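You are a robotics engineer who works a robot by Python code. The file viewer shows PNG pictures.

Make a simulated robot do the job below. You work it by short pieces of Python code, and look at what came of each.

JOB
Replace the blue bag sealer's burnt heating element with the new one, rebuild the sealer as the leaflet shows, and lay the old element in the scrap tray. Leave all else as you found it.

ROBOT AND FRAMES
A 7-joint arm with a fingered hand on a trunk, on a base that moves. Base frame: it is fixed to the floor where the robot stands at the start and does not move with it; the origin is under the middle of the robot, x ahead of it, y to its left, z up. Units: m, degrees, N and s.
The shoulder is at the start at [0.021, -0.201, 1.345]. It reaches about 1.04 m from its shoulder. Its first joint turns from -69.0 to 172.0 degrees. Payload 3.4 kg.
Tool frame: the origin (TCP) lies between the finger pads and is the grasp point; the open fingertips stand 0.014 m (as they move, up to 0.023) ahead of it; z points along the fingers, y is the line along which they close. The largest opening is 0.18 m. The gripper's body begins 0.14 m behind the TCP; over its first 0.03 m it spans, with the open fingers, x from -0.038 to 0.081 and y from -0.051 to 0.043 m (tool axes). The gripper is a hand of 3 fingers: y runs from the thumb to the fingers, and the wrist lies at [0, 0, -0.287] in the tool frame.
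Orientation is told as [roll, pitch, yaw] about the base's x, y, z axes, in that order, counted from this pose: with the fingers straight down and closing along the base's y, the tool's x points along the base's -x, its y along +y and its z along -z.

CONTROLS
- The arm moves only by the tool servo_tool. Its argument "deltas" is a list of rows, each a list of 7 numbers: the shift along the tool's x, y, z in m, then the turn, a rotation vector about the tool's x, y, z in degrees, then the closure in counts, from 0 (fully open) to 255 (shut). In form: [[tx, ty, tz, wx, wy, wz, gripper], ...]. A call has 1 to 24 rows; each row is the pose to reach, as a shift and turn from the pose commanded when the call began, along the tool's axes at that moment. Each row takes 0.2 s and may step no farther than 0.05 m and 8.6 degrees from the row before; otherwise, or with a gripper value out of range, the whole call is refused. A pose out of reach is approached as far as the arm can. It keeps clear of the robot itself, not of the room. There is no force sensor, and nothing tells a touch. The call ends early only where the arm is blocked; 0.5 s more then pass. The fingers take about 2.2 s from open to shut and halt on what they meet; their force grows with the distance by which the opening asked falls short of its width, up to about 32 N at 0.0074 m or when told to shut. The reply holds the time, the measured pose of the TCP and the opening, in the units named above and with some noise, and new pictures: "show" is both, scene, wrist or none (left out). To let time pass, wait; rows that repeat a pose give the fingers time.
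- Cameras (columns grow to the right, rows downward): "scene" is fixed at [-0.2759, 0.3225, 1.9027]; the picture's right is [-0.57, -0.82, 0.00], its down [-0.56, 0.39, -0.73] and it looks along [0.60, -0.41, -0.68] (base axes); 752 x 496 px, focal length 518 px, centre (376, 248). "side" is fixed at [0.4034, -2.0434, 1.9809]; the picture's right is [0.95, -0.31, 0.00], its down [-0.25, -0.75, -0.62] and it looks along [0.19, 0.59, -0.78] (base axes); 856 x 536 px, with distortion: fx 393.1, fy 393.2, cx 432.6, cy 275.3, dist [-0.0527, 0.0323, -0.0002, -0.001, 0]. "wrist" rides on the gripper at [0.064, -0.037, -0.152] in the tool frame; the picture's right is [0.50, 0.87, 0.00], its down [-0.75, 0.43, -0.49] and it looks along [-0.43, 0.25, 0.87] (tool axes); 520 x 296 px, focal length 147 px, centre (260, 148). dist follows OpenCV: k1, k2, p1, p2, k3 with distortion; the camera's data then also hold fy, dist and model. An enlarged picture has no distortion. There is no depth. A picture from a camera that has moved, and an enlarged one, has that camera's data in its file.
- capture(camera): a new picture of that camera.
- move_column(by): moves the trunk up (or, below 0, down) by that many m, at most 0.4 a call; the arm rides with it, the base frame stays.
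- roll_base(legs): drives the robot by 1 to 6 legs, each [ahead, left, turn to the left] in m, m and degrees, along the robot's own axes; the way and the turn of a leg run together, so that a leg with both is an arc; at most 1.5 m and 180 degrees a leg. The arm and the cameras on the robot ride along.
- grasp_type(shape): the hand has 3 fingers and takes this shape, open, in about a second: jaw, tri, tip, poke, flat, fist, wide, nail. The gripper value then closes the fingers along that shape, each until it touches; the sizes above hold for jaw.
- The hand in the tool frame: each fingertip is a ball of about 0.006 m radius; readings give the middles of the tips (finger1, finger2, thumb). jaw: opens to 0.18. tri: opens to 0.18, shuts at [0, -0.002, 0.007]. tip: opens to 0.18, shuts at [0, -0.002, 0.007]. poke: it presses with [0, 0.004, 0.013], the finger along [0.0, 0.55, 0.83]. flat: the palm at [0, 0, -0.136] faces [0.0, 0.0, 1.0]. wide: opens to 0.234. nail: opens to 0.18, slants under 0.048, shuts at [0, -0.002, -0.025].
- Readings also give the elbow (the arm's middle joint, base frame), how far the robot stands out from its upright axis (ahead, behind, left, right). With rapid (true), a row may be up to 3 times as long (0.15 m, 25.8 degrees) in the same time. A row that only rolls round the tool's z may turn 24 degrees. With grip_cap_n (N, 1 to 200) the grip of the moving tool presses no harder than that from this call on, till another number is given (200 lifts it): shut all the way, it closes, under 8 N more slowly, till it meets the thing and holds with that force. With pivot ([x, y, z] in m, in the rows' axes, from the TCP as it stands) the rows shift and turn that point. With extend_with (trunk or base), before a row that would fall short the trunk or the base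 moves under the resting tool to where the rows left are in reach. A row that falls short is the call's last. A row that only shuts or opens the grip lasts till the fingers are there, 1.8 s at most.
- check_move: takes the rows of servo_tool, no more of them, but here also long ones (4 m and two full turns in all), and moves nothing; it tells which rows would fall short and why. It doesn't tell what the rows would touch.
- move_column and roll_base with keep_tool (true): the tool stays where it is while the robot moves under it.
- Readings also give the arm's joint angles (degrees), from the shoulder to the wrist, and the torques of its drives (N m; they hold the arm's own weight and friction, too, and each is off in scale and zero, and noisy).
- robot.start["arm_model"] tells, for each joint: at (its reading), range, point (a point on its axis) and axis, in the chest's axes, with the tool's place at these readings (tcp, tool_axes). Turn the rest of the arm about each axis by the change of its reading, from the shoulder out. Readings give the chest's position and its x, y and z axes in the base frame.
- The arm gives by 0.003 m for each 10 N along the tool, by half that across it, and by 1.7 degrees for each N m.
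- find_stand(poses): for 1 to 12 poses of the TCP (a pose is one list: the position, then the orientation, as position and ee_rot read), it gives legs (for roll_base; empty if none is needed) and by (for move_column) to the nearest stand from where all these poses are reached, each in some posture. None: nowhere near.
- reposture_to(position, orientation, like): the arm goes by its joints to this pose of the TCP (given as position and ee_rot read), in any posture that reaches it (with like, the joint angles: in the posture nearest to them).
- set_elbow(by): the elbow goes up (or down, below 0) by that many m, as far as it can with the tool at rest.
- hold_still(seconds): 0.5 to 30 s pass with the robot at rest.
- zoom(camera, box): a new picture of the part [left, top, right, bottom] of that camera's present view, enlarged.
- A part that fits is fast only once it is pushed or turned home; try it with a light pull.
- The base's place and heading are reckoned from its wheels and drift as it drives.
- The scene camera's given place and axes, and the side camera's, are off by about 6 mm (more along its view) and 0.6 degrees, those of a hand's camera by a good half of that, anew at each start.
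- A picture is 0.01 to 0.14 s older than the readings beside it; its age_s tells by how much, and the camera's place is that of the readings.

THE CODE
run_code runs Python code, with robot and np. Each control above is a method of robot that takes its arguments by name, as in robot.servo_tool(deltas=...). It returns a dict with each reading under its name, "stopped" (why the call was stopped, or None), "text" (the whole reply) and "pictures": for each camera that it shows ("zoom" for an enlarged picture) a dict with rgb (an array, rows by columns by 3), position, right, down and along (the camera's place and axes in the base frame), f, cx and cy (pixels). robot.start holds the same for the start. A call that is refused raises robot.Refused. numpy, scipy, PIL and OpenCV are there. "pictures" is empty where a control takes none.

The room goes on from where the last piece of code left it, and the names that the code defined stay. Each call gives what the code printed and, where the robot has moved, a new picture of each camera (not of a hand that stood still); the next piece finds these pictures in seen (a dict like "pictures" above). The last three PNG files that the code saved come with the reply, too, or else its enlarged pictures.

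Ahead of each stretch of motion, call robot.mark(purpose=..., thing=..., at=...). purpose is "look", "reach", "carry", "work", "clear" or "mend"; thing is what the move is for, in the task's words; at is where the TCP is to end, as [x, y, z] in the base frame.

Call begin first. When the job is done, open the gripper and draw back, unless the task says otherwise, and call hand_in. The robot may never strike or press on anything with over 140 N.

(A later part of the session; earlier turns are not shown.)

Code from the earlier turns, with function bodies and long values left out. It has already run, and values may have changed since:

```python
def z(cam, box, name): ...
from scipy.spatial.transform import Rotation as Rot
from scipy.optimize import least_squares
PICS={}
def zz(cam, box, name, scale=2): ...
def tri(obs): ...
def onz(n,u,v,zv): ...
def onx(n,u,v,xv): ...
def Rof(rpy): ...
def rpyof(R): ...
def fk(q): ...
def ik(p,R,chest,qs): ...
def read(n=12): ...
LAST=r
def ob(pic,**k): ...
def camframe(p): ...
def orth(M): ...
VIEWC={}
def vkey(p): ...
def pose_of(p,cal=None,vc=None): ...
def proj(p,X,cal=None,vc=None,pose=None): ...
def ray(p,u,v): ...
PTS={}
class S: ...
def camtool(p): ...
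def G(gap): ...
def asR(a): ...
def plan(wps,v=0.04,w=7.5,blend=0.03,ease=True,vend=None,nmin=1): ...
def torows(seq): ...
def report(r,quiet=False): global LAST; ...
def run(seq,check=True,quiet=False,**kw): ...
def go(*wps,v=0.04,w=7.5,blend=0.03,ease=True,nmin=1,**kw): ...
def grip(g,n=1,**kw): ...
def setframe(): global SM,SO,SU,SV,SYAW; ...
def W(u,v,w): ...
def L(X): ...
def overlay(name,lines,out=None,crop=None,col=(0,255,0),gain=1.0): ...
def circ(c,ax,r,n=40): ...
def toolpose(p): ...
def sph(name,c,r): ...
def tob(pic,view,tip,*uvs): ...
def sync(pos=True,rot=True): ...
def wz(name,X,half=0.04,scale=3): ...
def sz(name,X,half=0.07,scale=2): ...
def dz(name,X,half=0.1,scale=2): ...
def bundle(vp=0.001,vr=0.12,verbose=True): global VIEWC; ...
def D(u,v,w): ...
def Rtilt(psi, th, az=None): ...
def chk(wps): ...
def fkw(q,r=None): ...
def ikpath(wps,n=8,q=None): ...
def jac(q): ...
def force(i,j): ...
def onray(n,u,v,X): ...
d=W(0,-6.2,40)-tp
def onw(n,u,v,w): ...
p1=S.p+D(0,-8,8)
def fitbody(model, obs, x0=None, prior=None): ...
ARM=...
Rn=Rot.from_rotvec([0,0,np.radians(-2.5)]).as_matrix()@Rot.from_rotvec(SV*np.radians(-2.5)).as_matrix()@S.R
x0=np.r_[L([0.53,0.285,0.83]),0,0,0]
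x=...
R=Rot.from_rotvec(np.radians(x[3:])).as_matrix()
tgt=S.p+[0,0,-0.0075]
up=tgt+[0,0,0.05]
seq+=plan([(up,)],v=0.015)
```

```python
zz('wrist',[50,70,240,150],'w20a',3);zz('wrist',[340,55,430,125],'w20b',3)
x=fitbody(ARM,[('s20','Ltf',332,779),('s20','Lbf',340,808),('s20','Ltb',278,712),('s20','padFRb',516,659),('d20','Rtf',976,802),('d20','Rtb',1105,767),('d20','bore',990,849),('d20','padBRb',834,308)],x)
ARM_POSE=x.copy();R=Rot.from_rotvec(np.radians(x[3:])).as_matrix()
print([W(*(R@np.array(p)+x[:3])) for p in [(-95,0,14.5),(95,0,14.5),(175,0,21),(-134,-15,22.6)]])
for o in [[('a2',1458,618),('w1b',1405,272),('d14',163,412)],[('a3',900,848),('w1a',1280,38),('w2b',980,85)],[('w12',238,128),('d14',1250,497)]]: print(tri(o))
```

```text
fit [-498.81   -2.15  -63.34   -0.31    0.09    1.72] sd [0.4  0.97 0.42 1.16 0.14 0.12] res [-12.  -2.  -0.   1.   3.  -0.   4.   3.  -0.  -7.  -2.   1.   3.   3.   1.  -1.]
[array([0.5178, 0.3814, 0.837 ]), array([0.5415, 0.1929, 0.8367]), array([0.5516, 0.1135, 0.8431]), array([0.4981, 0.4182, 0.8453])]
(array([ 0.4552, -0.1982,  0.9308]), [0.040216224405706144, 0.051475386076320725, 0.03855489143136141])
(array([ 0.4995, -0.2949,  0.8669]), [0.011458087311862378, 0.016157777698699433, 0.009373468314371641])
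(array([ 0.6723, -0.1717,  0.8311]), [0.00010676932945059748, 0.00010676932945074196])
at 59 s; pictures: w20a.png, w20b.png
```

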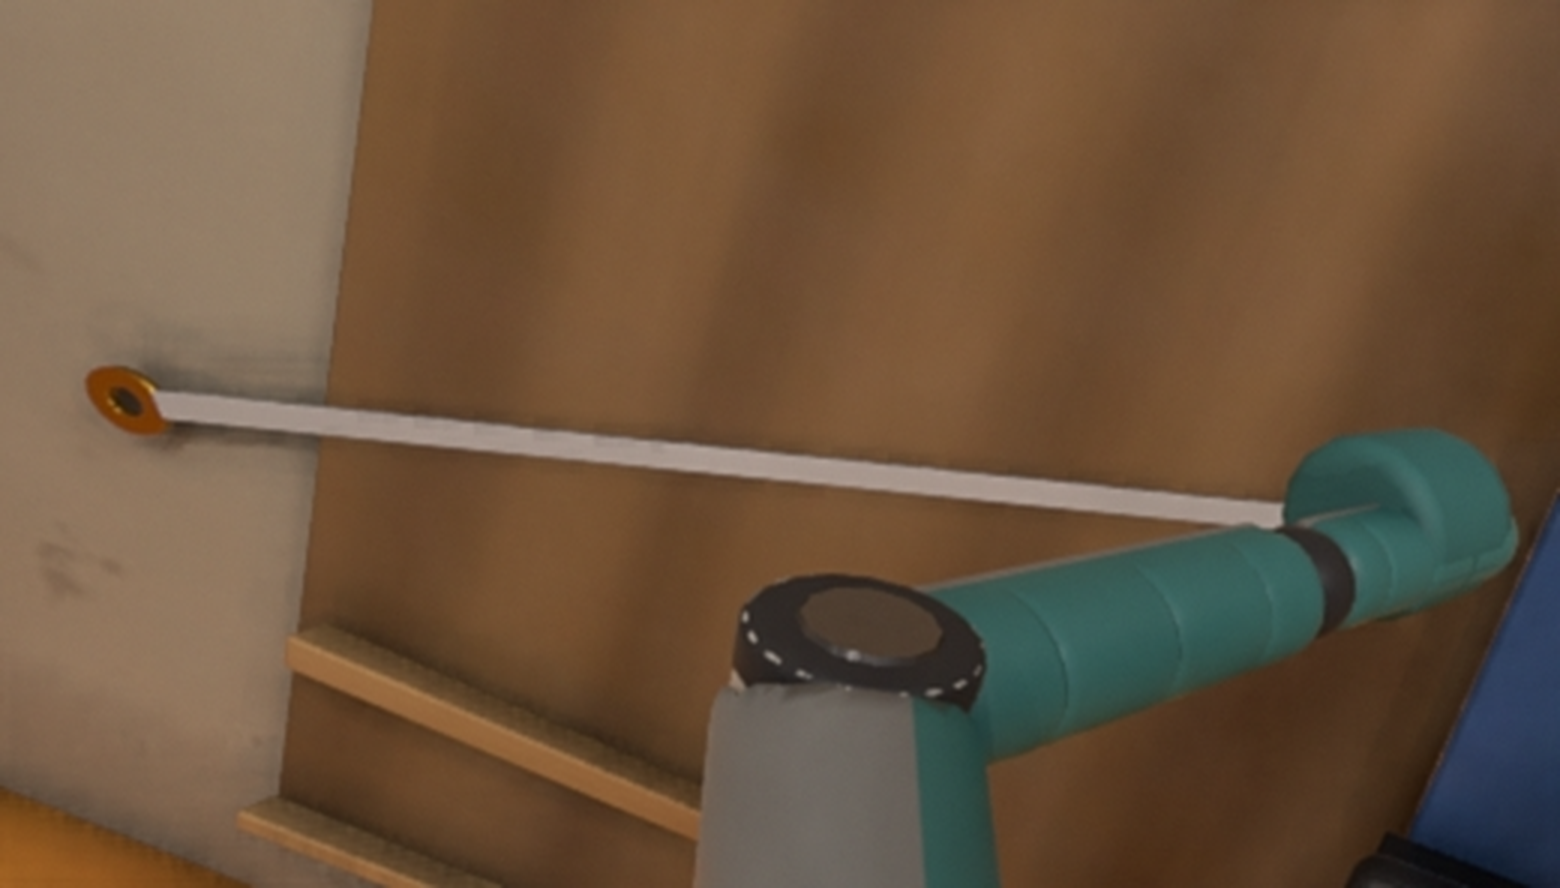

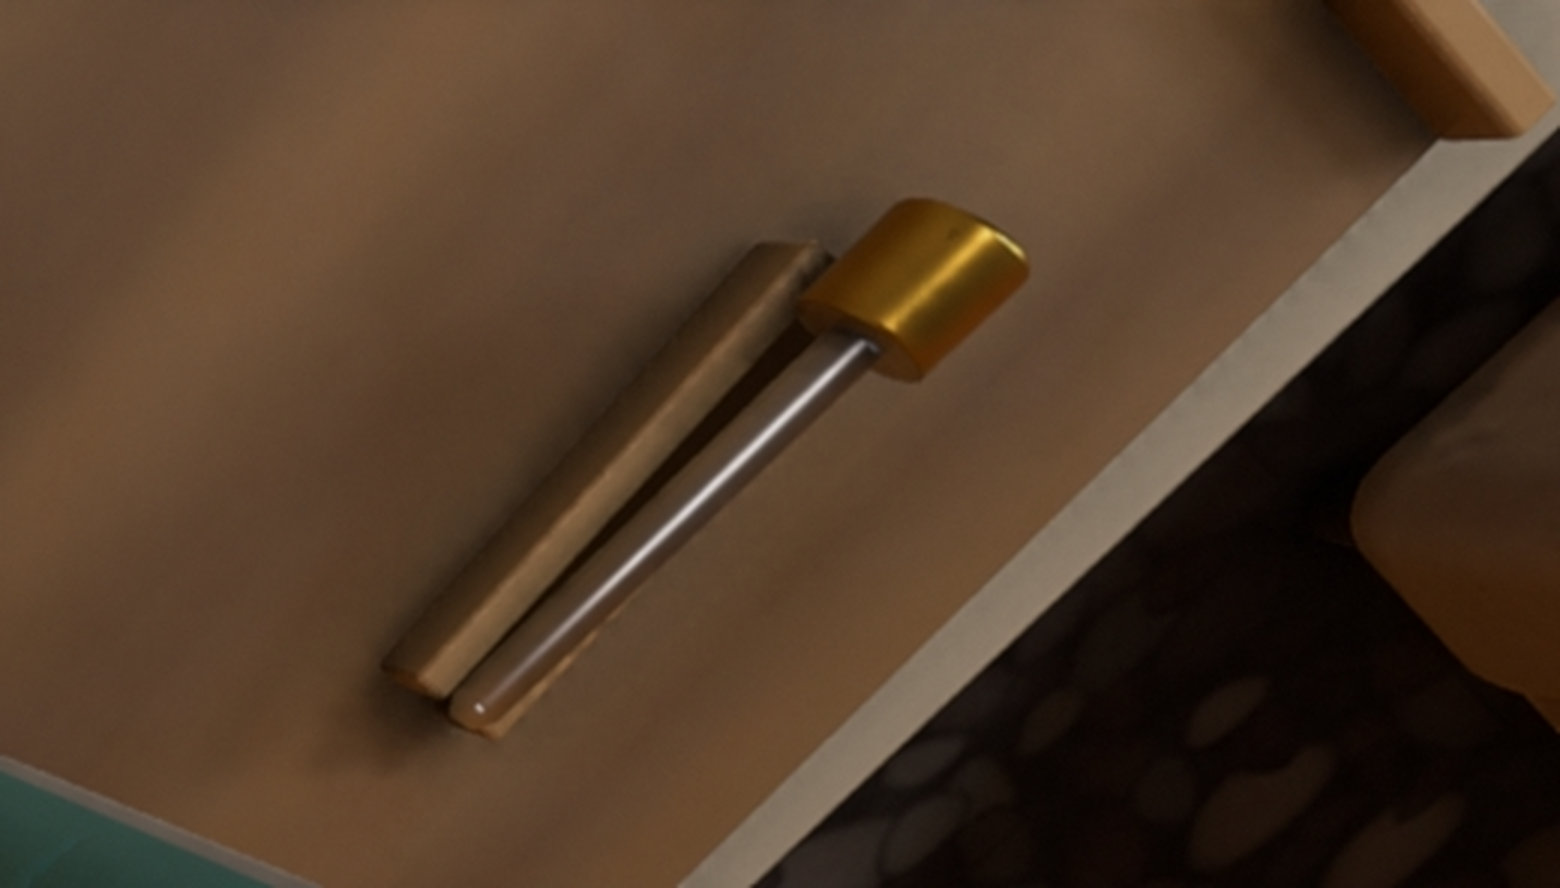

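```python
NUT={'BL':(-64.8,31.3),'BR':(64.9,31.3),'FL':(-64.9,-30.5),'FR':(64.9,-30.5)}
tgt=W(*NUT['BL'],23.8)
robot.mark(purpose='reach',thing='back left nut',at=tgt.tolist())
go(([0.55,0.15,0.955],None,G(0.045)),(tgt+[0,0,0.05],SYAW+90,G(0.034)),(tgt+[0,0,0.015],),(tgt,),v=[0.042,0.042,0.02,0.008],blend=0.04)
print(L(S.pc))
wz('w21',W(*NUT['BL'],15),0.1);sz('s21',W(*NUT['BL'],15),0.08)
```

```text
t 62.1 stop None | cmd [ 0.6042 -0.1417  0.9095] [ 0.   0.  95.5] | read-cmd [-0.1  1.4 -0.9] cam-cmd [-0.5 -0.  -1.1] [-0.02  0.34  0.22]
  gap 0.0334 tips [[20.9, 12.3, 6.7], [-19.9, 12.6, 6.8], [-0.4, -23.4, 8.4]] q [98.3, 61.8, -109.6, 81.6, -85.1, 77.2, 13.2] tq [17.77, -1.74, 9.23, -0.11, 0.86, -0.01, -0.11]
[-64.8136  30.7599  22.7018]
at 62 s; pictures: scene, wrist, side, w21.png, s21.png
```

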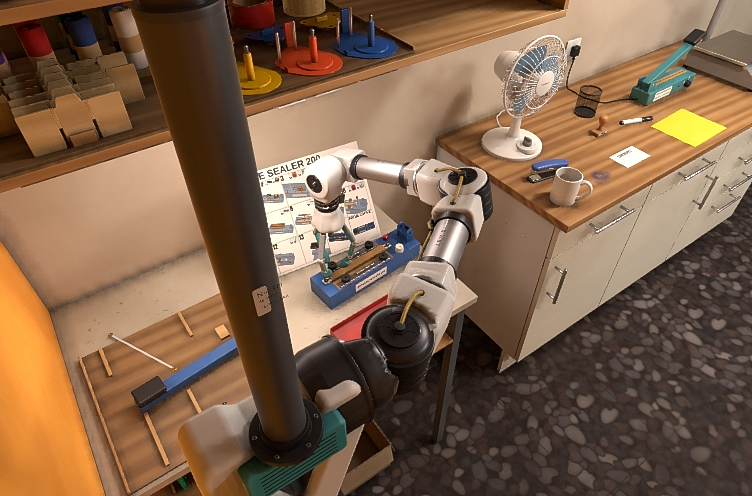

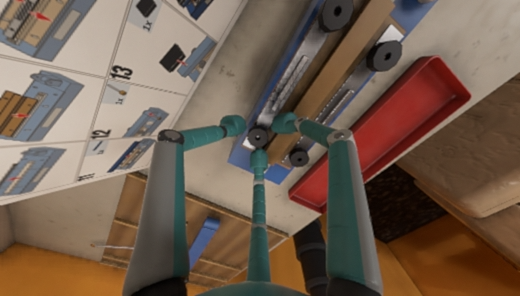

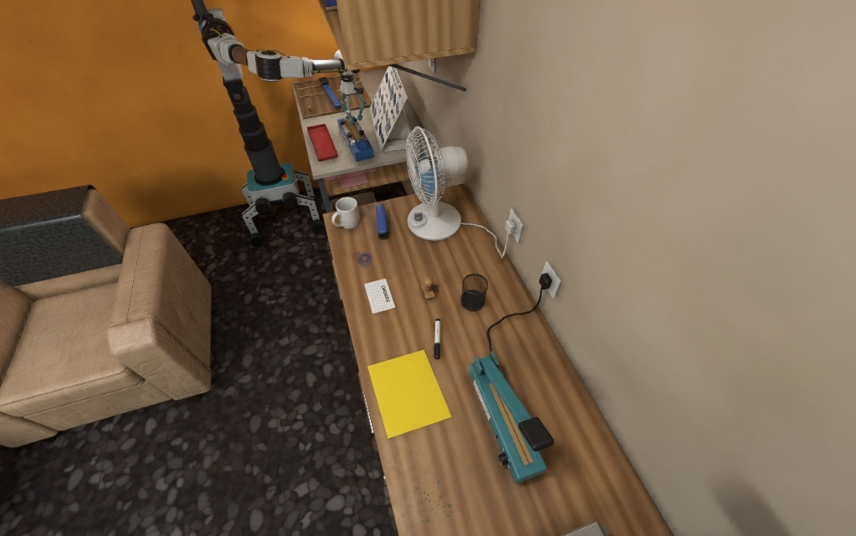

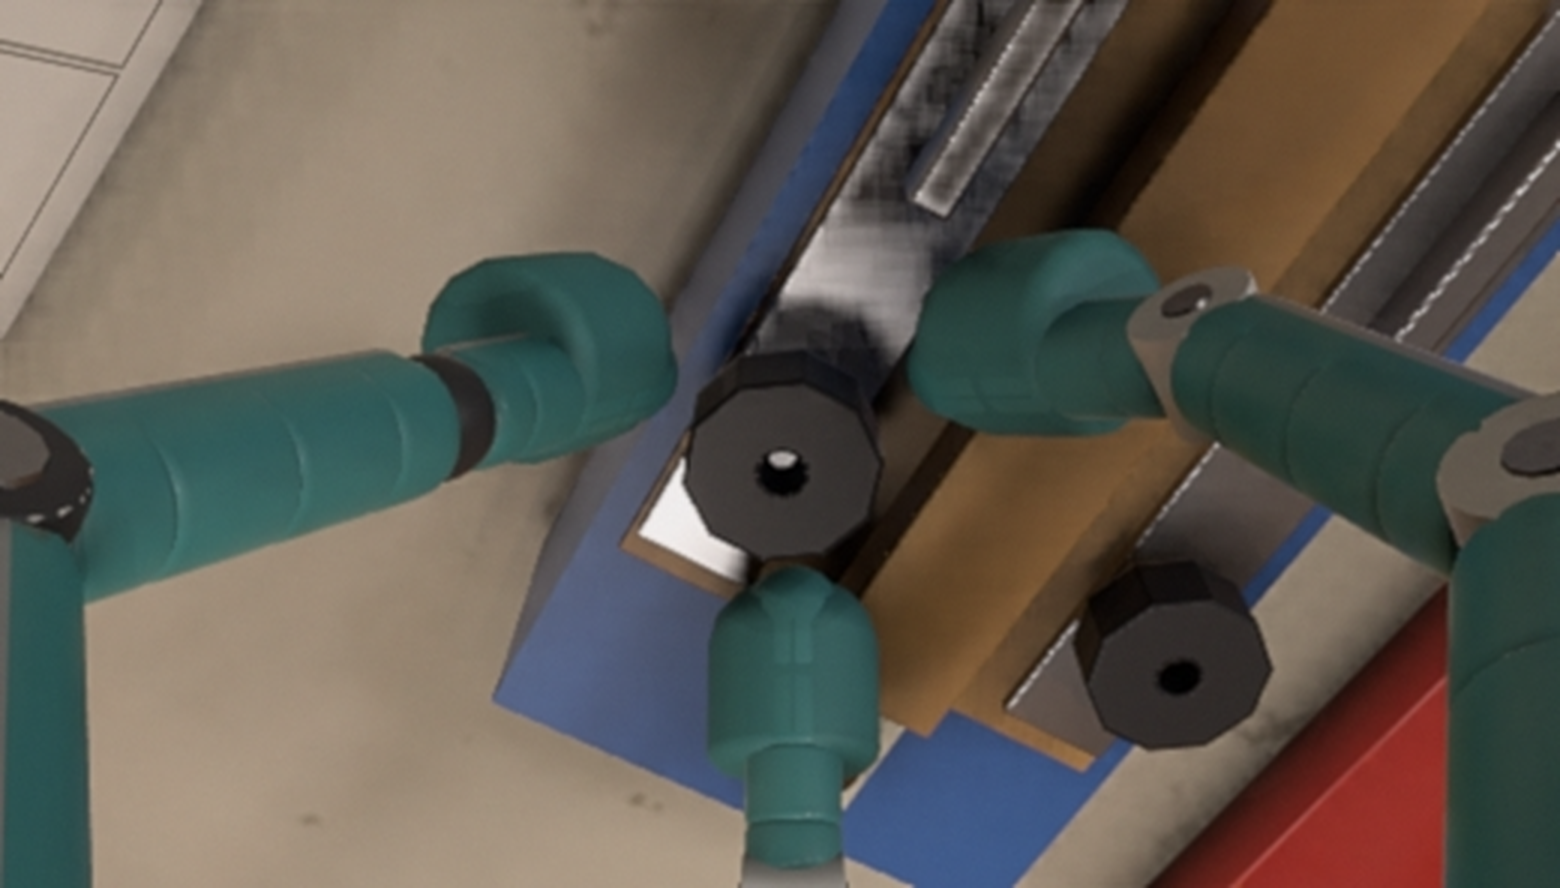

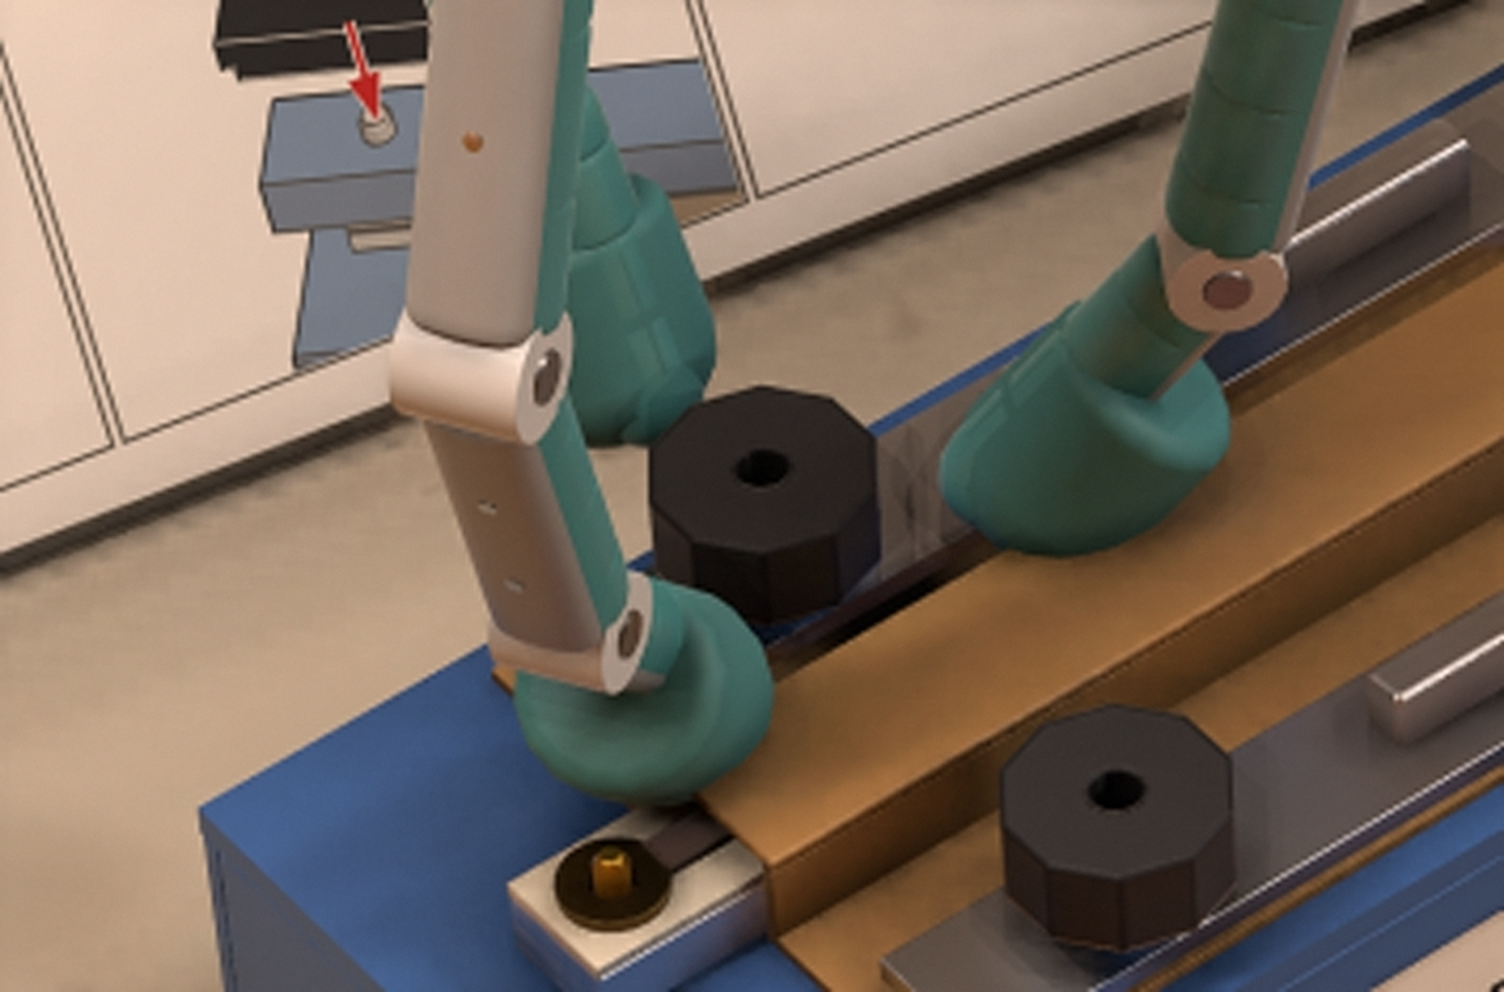

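```python
def loc(*items,sp=0.001,sr=0.07,quiet=False):
    """items: (pic,{name:(u,v)}) of one wrist view -> tool pose; names are PTS keys or (u,v,w) tuples"""
    k=vkey(PICS[items[0][0]])
    def f(x):
        r=[]
        for pic,d in items:
            po=pose_of(PICS[pic],None,{k:x})
            for n,uv in d.items(): r+=list((proj(pic,PTS[n] if isinstance(n,str) else W(*n),pose=po)-uv)/2.0)
        return np.r_[r,x[:3]/sp,x[3:]/np.radians(sr)]
    s=least_squares(f,np.zeros(6),x_scale=1e-3,loss='soft_l1',f_scale=2);VIEWC[k]=s.x
    tp,tR=toolpose(PICS[items[0][0]]);S.tp,S.tR=tp,tR
    if not quiet: print('tool',L(tp).round(1),rpyof(tR).round(2),'act-cmd',L(SO+tp-S.p).round(1),'corr',(s.x[:3]*1000).round(1),'res',(s.fun[:-6]*2).round(0))
    return tp,tR
tp,tR=loc(('w21',dict(nBL=(783,473),nFL=(1179,677),cBLt=(493,697),covBL=(620,546),covFL=(1087,772))))
d=W(*NUT['BL'],23.5)-tp
p1=S.p+d
robot.mark(purpose='reach',thing='back left nut',at=p1.tolist())
run([(p1,S.R,G(0.031)),(p1,S.R,255)],check=False,grip_cap_n=9)
tgt=p1+[0,0,0.005]
robot.mark(purpose='work',thing='back left nut',at=tgt.tolist())
go((tgt,),v=0.0017,ease=False)
print(force(-2,-1))
wz('w22',W(*NUT['BL'],15),0.1);sz('s22',W(*NUT['BL'],15),0.08)
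```

```text
Traceback (most recent call last):
  File "code57", line 15, in <module>
    tp,tR=loc(('w21',dict(nBL=(783,473),nFL=(1179,677),cBLt=(493,697),covBL=(620,546),covFL=(1087,772))))
          ~~~^^^^^^^^^^^^^^^^^^^^^^^^^^^^^^^^^^^^^^^^^^^^^^^^^^^^^^^^^^^^^^^^^^^^^^^^^^^^^^^^^^^^^^^^^^^^
  File "code57", line 11, in loc
    s=least_squares(f,np.zeros(6),x_scale=1e-3,loss='soft_l1',f_scale=2);VIEWC[k]=s.x
  File "code57", line 9, in f
    for n,uv in d.items(): r+=list((proj(pic,PTS[n] if isinstance(n,str) else W(*n),pose=po)-uv)/2.0)
                                             ~~~^^^
KeyError: 'covBL'
at 62 s; pictures: none, as the robot has not moved
```

```python
ob('w21',nBL=(783,473),nFL=(1179,677),cBLt=(493,697),covBL=(620,546),covFL=(1087,772))
ob('s21',nBL=(762,468),nFL=(1117,789),cBLt=(199,810),covBL=(493,675))
ob('w20a',e1=(125,399),r2a=(293,650));ob('w20b',g1a=(434,692),bFR=(1538,120))
bundle();setframe()
for n in ('nFL','nFR','nBL','nBR','hole','covBR','covBL','e1','e2'): print(n,PTS[n],L(PTS[n]).round(1))
tp,tR=toolpose(PICS['w21']);print(L(tp))
d=PTS['nBL']+[0,0,0.0023]-tp
p1=S.p+d;print(d)
robot.mark(purpose='reach',thing='back left nut',at=p1.tolist())
run([(p1,S.R,G(0.031)),(p1,S.R,255)],check=False,grip_cap_n=9)
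tgt=p1+[0,0,0.005]
robot.mark(purpose='work',thing='back left nut',at=tgt.tolist())
go((tgt,),v=0.0017,ease=False)
print(force(-2,-1))
wz('w22',W(*NUT['BL'],15),0.1);sz('s22',W(*NUT['BL'],15),0.08)
```

```text
rms px 1.09 outl []
tips mm [ 0.4  0.5  0.5 -0.5 -0.4  0.6  0.6  0.2 -0.  -0.2  0.2  0.6  0.4  0.4 -0.  -0.5 -0.3 -0.2 -0.2 -0.5  0.2  0.2  0.  -0.1 -0.  -0.3 -0.3 -0.5  0.7 -0.4 -0.5
 -0.5  0.2  0.4 -0.1  0.1 -0.4]
scene [ 1.2 -0.9 -4.5] [-0.32  0.07  0.1 ] sd [3.4 4.1 2.3]
side [-1.7 -3.5 -4.9] [-0.19  0.1  -0.1 ] sd [3.6 2.8 5.3]
wrist [ 1.1 -0.  -2.9] [-0.16  0.14  0.36] sd [0.3 0.3 0.5]
views [[1.0, 0.2, -0.7, 0.01, -0.06, -0.05], [-1.0, -0.2, 0.5, 0.04, 0.04, 0.01], [-0.6, 0.2, 0.6, 0.08, -0.01, 0.09], [0.5, 0.2, 0.3, 0.02, 0.0, -0.01], [0.5, -0.0, 0.0, 0.05, -0.02, 0.04], [-1.1, 0.2, -0.1, -0.02, 0.06, 0.04], [-0.1, -0.5, -1.1, -0.07, 0.05, 0.02], [0.8, -0.1, -0.1, -0.0, -0.03, -0.07], [0.0, -0.0, 0.2, 0.01, -0.02, 0.01]]
pt sd [0.47 0.45 0.56]
nFL [ 0.5429 -0.1472  0.9068] [-65.  -30.4  21.1]
nFR [ 0.5551 -0.2765  0.9068] [ 65.  -30.6  21. ]
nBL [ 0.6045 -0.1412  0.9067] [-65.   31.5  20.9]
nBR [ 0.6167 -0.2707  0.9071] [65.  31.3 21.4]
hole [ 0.5744 -0.3849  0.9192] [174.7 -21.7  33.5]
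covBR [ 0.6295 -0.2995  0.887 ] [94.9 41.3  1.2]
covBL [ 0.6116 -0.1105  0.887 ] [-94.9  41.5   1.2]
e1 [0.7711 0.4218 0.8366] [-609.6  250.9  -49.2]
e2 [0.579  0.3227 0.8371] [-529.3   50.3  -48.6]
[-64.5412  30.6173  22.8474]
[0.0008 0.0005 0.0004]
t 63.3 stop None | cmd [ 0.605  -0.1412  0.9099] [ 0.   0.  95.5] | read-cmd [ 1.2  1.4 -1.8] cam-cmd [-0.4  0.  -1.3] [-0.06  0.35  0.23]
  gap 0.023 tips [[14.3, 8.1, 7.1], [-13.8, 8.0, 7.4], [0.3, -17.3, 7.5]] q [98.2, 61.6, -109.6, 81.6, -85.1, 77.3, 13.3] tq [18.15, -1.47, 9.24, 0.4, 0.97, 0.29, -0.04]
t 64.5 stop None | cmd [ 0.605  -0.1412  0.9149] [ 0.   0.  95.5] | read-cmd [ 0.2  1.3 -3.7] cam-cmd [-1.5  1.3 -4.5] [-0.03  0.46  0.2 ]
  gap 0.0212 tips [[14.3, 8.1, 7.1], [-13.8, 8.0, 7.4], [-0.3, -15.9, 8.2]] q [98.5, 61.8, -109.4, 82.0, -85.1, 77.6, 13.4] tq [23.27, -0.49, 12.39, 0.04, 1.25, 0.31, -0.04]
(array([ 1.1, -0. ,  9.3]), array([ 0.21,  0.66, -0.18,  0.28, -0.01, -0.08,  0.  ]))
at 64 s; pictures: scene, wrist, side, w22.png, s22.png
```

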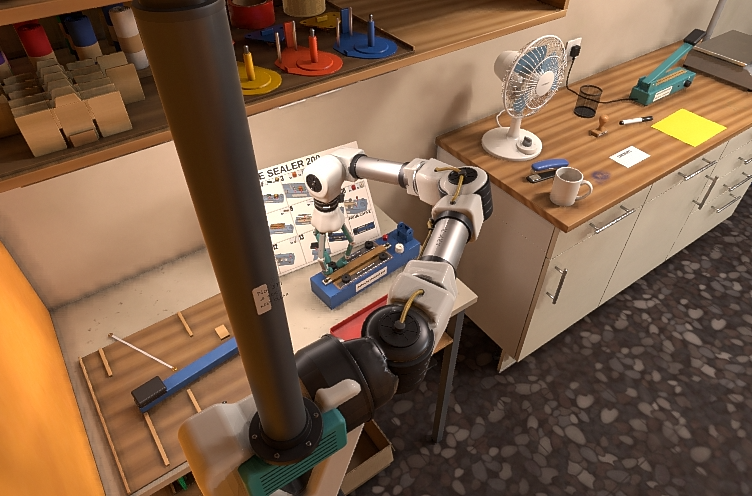

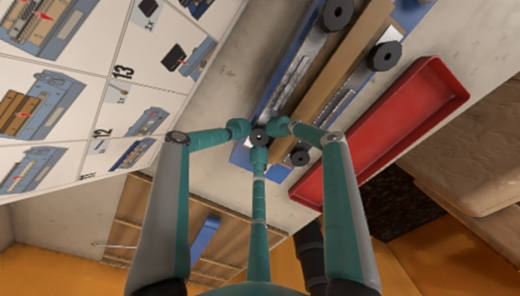

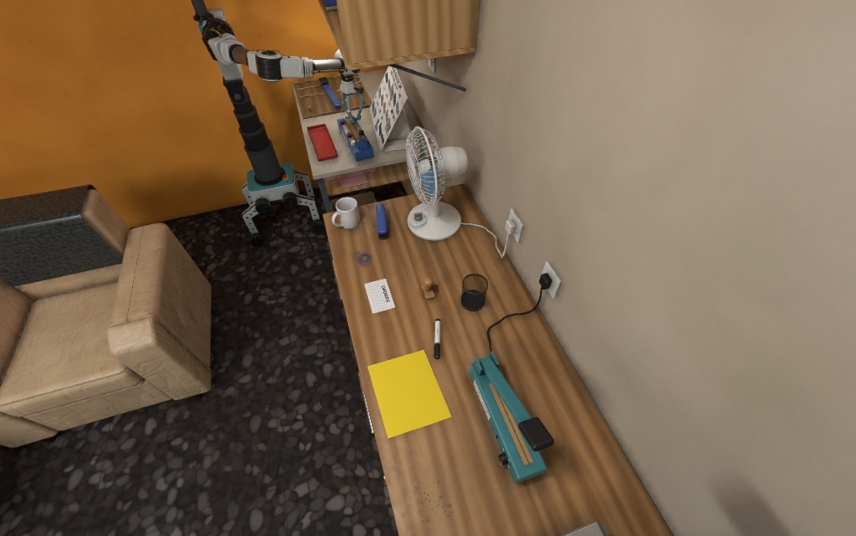

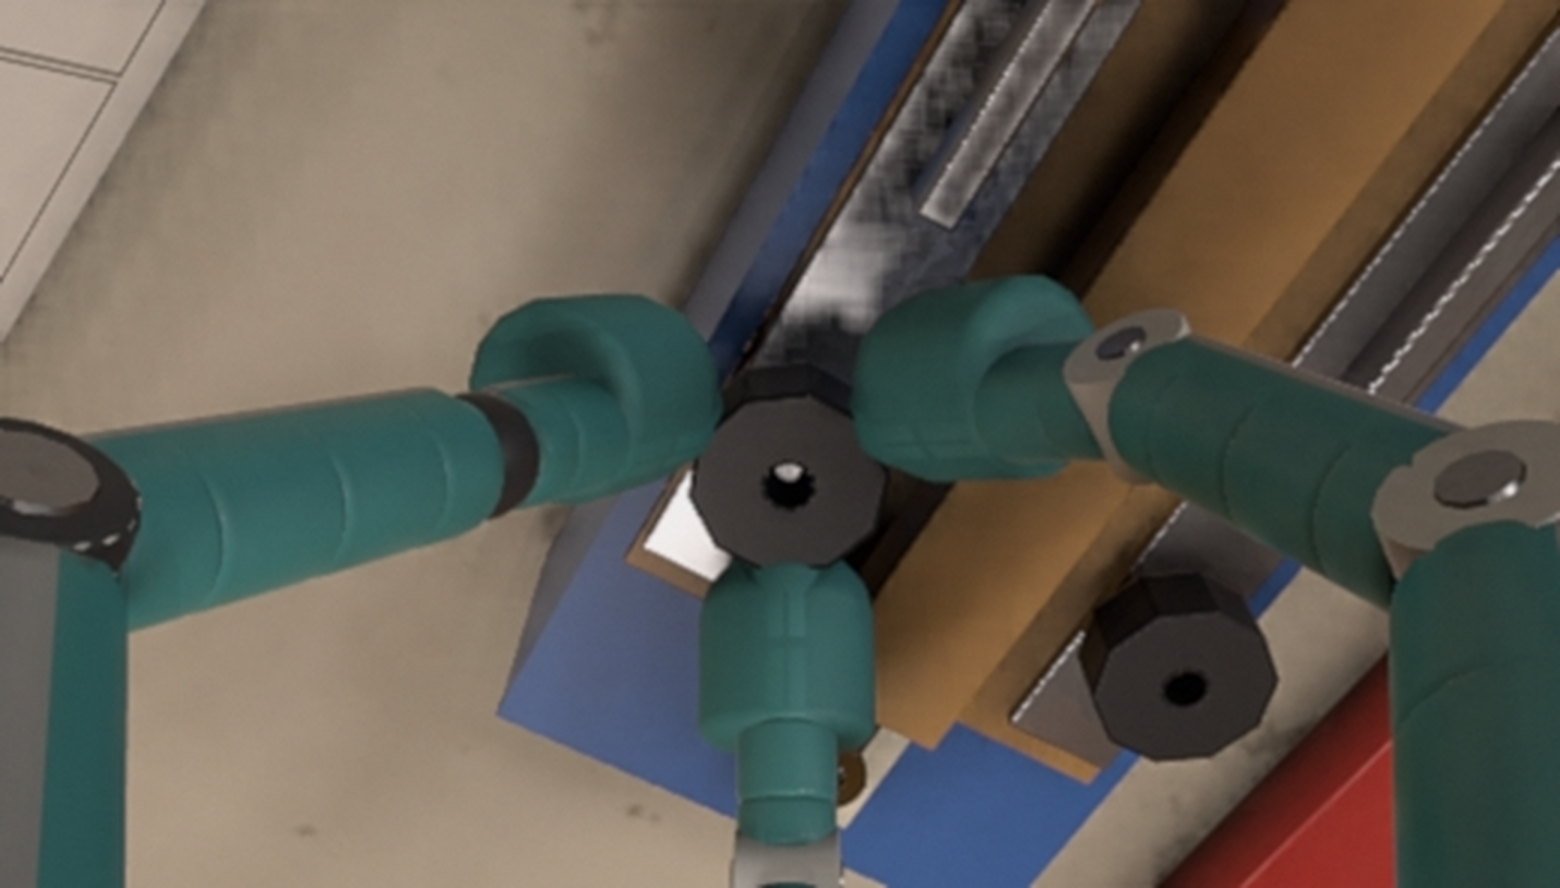

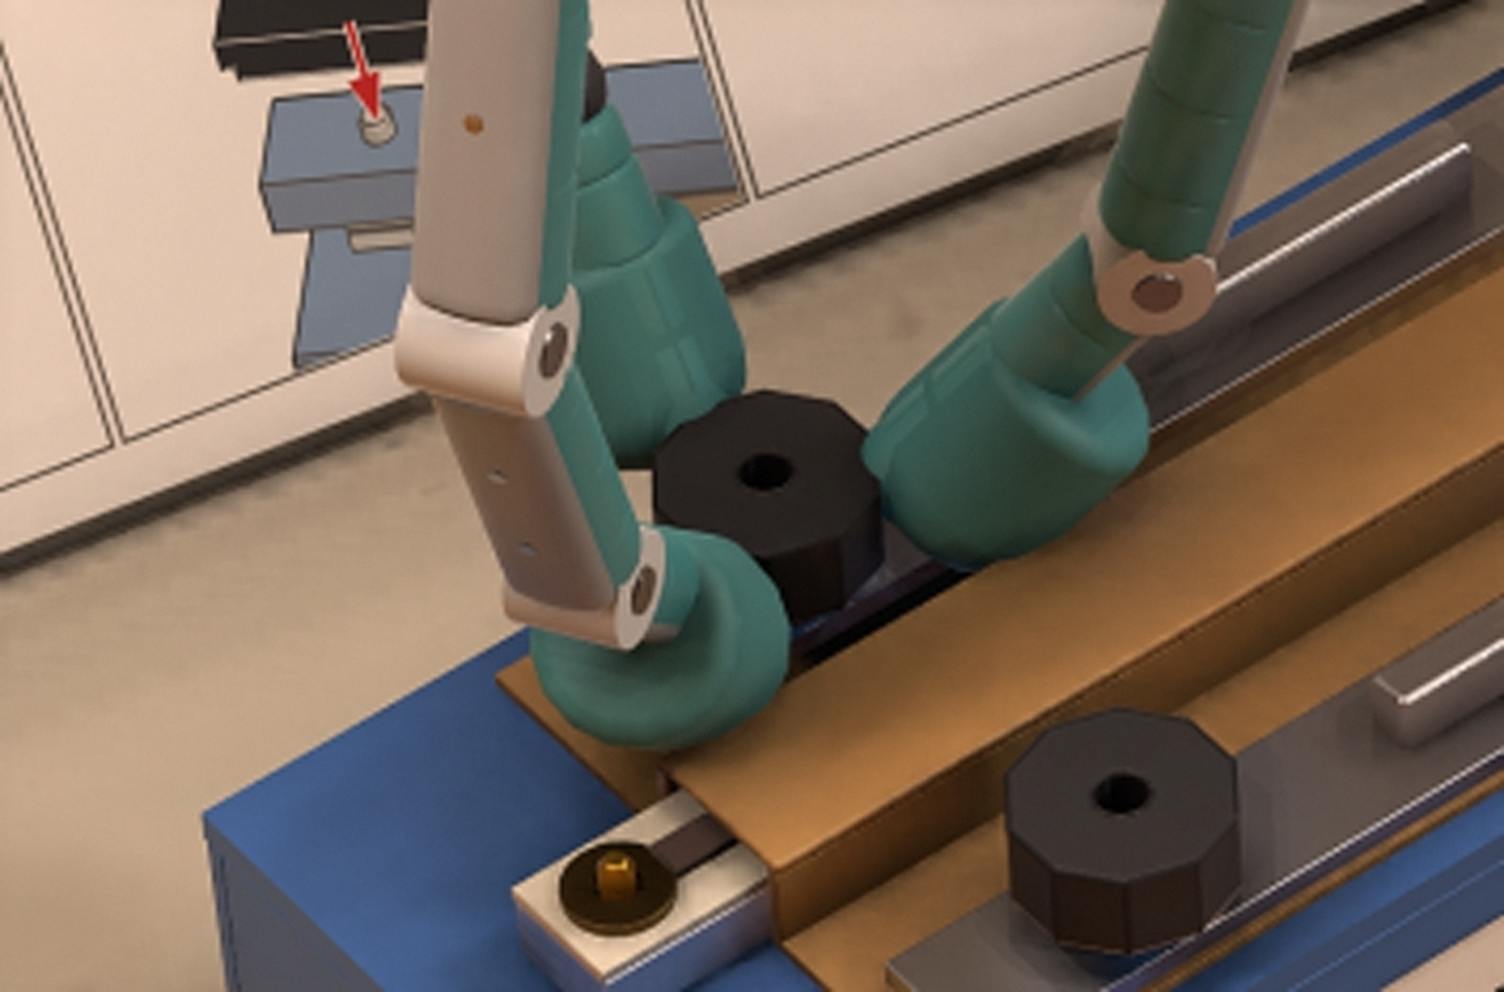

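```python
def turn(deg,dz=0,step=20,pre=None,**kw):
    n=int(np.ceil(abs(deg)/step));p0=S.p.copy();Rb=S.R.copy();seq=list(pre or [])
    if seq: p0=seq[-1][0]
    for i in range(1,n+1):
        seq.append((p0+[0,0,dz*i/n],Rb@Rot.from_rotvec([0,0,-np.radians(deg*i/n)]).as_matrix(),S.g))
    return run(seq,**kw)
IG=len(S.log)-2
p0=S.p+[0,0,-0.0035]
robot.mark(purpose='work',thing='back left nut',at=p0.tolist())
turn(72,0,step=12,pre=[(p0,S.R.copy(),255)],grip_cap_n=16)
print(force(IG,-1))
wz('w23',W(*NUT['BL'],15),0.06);sz('s23',W(*NUT['BL'],15),0.08)
```

```text
t 66.6 stop None | cmd [ 0.605  -0.1412  0.9114] [  0.    0.  167.5] | read-cmd [-0.8  2.6 -3.1] cam-cmd [-1.2  0.7 -2.3] [-0.11  0.22  0.57]
  gap 0.0211 tips [[12.3, 7.5, 6.4], [-12.2, 5.9, 5.8], [-0.1, -13.8, 6.1]] q [97.3, 62.0, -107.8, 82.1, -85.9, 78.1, -58.7] tq [19.65, -1.05, 10.67, -0.74, 0.59, -0.28, -0.08]
(array([1.5, 2.4, 1.7]), array([-0.27,  0.26,  0.24, -0.14,  0.07, -0.02, -0.04]))
at 67 s; pictures: scene, wrist, side, w23.png, s23.png
```

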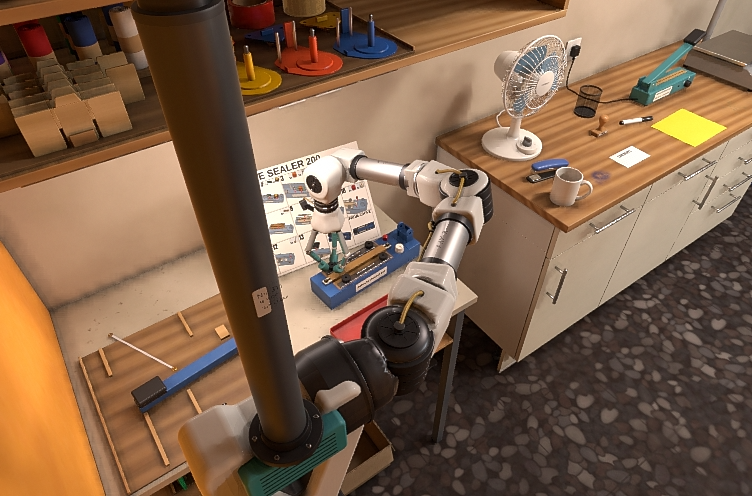

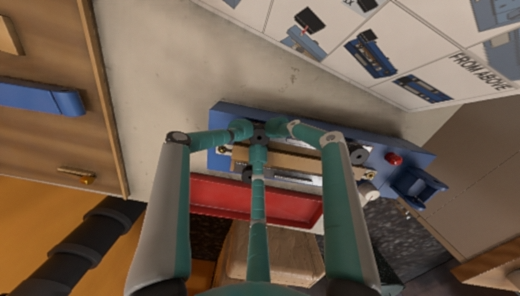

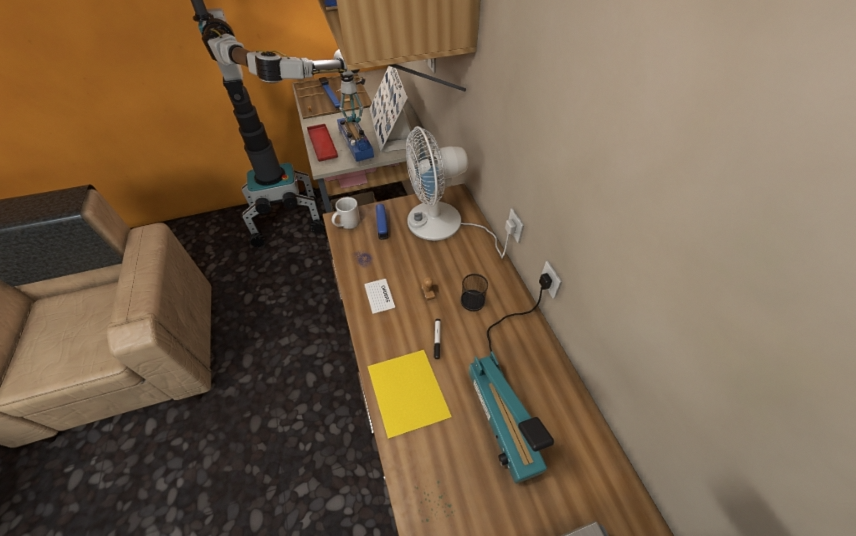

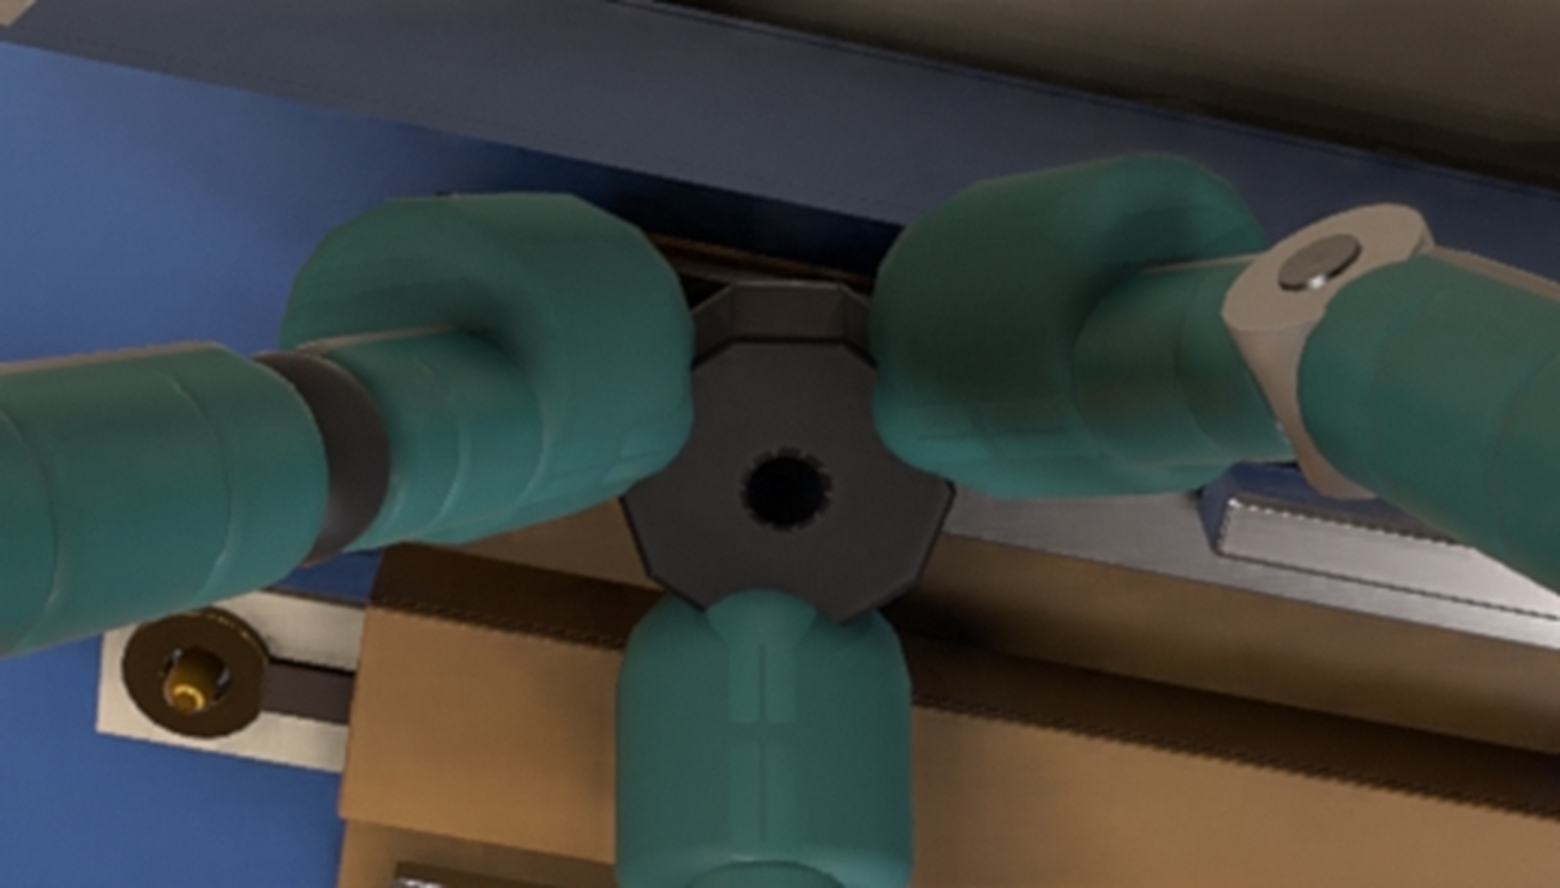

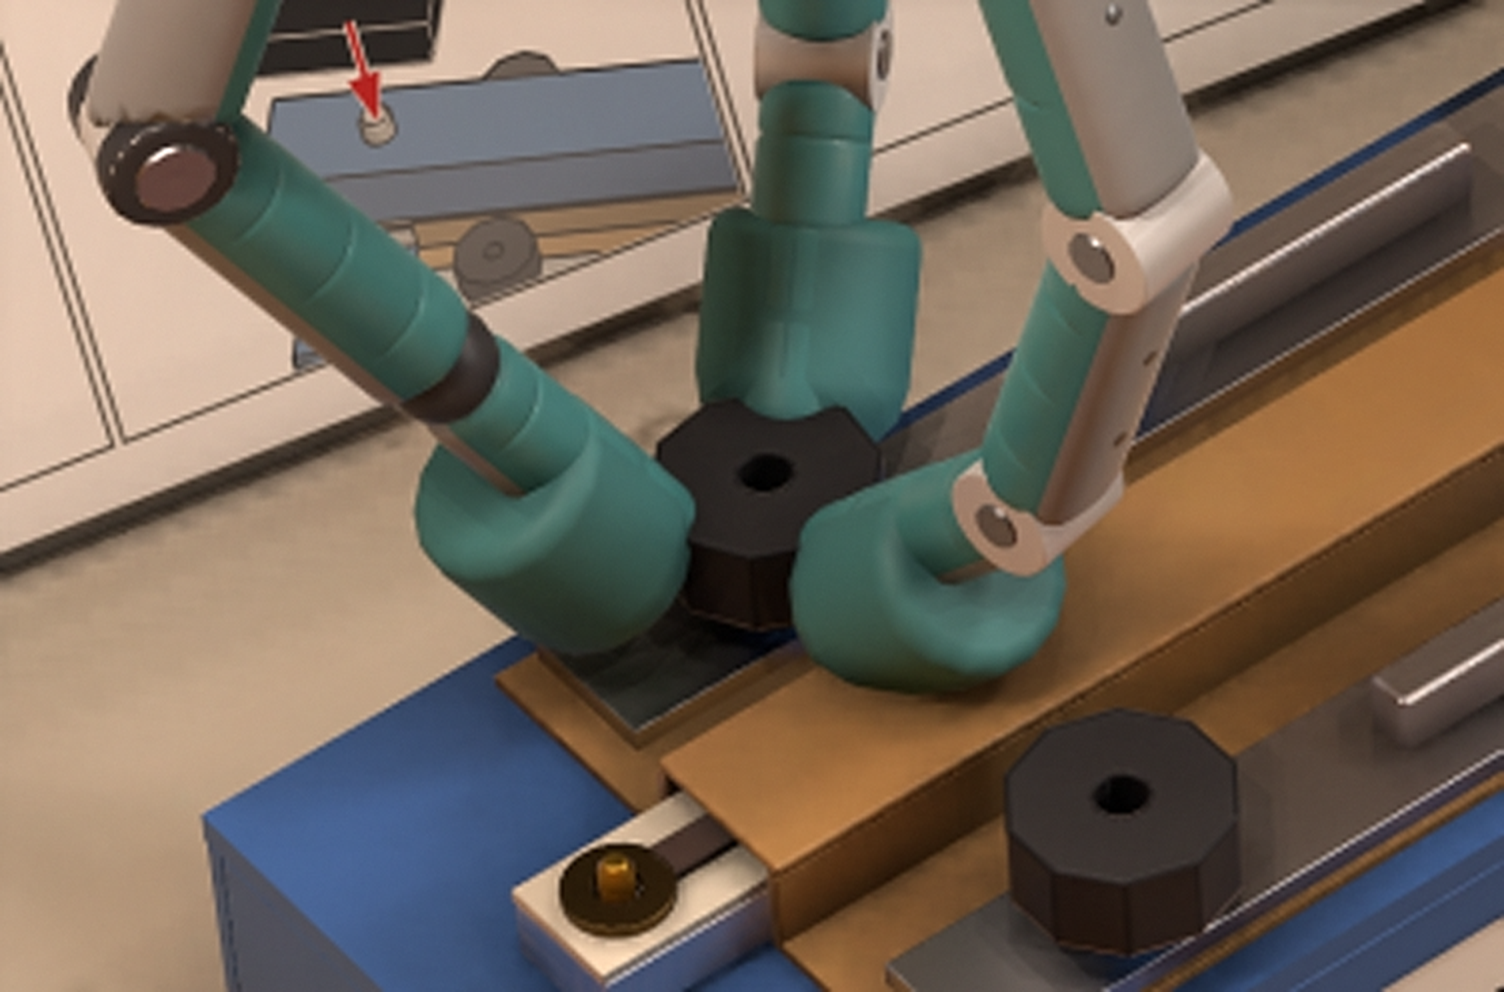

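```python
import inspect
print(S.p, rpyof(S.R), S.g)
print(LAST['text'])
```

```text
[ 0.605  -0.1412  0.9114] [  0.      0.    167.463] 255
time_s: 66.6
position: [0.6042, -0.1386, 0.9083]
ee_rot: [0.2, -0.3, 168.0]
finger_gap: 0.0211
shape: jaw
fingertips: [[0.0123, 0.0075, 0.0064], [-0.0122, 0.0059, 0.0058], [-0.0001, -0.0138, 0.0061]]
joint angles: [97.3, 62.0, -107.8, 82.1, -85.9, 78.1, -58.7]
joint torques: [19.65, -1.05, 10.67, -0.74, 0.59, -0.28, -0.08]
elbow: [0.2867, -0.2788, 1.2728]
joints allow a turn about the tool's z of: [230.0, -110.0]
trunk travel left (down, up): [-0.37, 0.172]
robot x, y, heading: [0.0474, 0.2514, 0.1]
stands out: [0.649, 0.274, 0.261, 0.606]
chest position: [0.0599, 0.241, 1.262]
chest axes: [[0.9996, 0.001, -0.0297], [-0.0009, 1.0, 0.0054], [0.0297, -0.0054, 0.9995]]
at 67 s; pictures: none, as the robot has not moved
```

```python
X=W(-65,31.4,16)
wz('w30',X,0.05,3); sz('s30',X,0.06,2); dz('d30',X,0.1,2)
print(len(S.log),IG)
```

```text
24 21
at 67 s; pictures: w30.png, s30.png, d30.png
```

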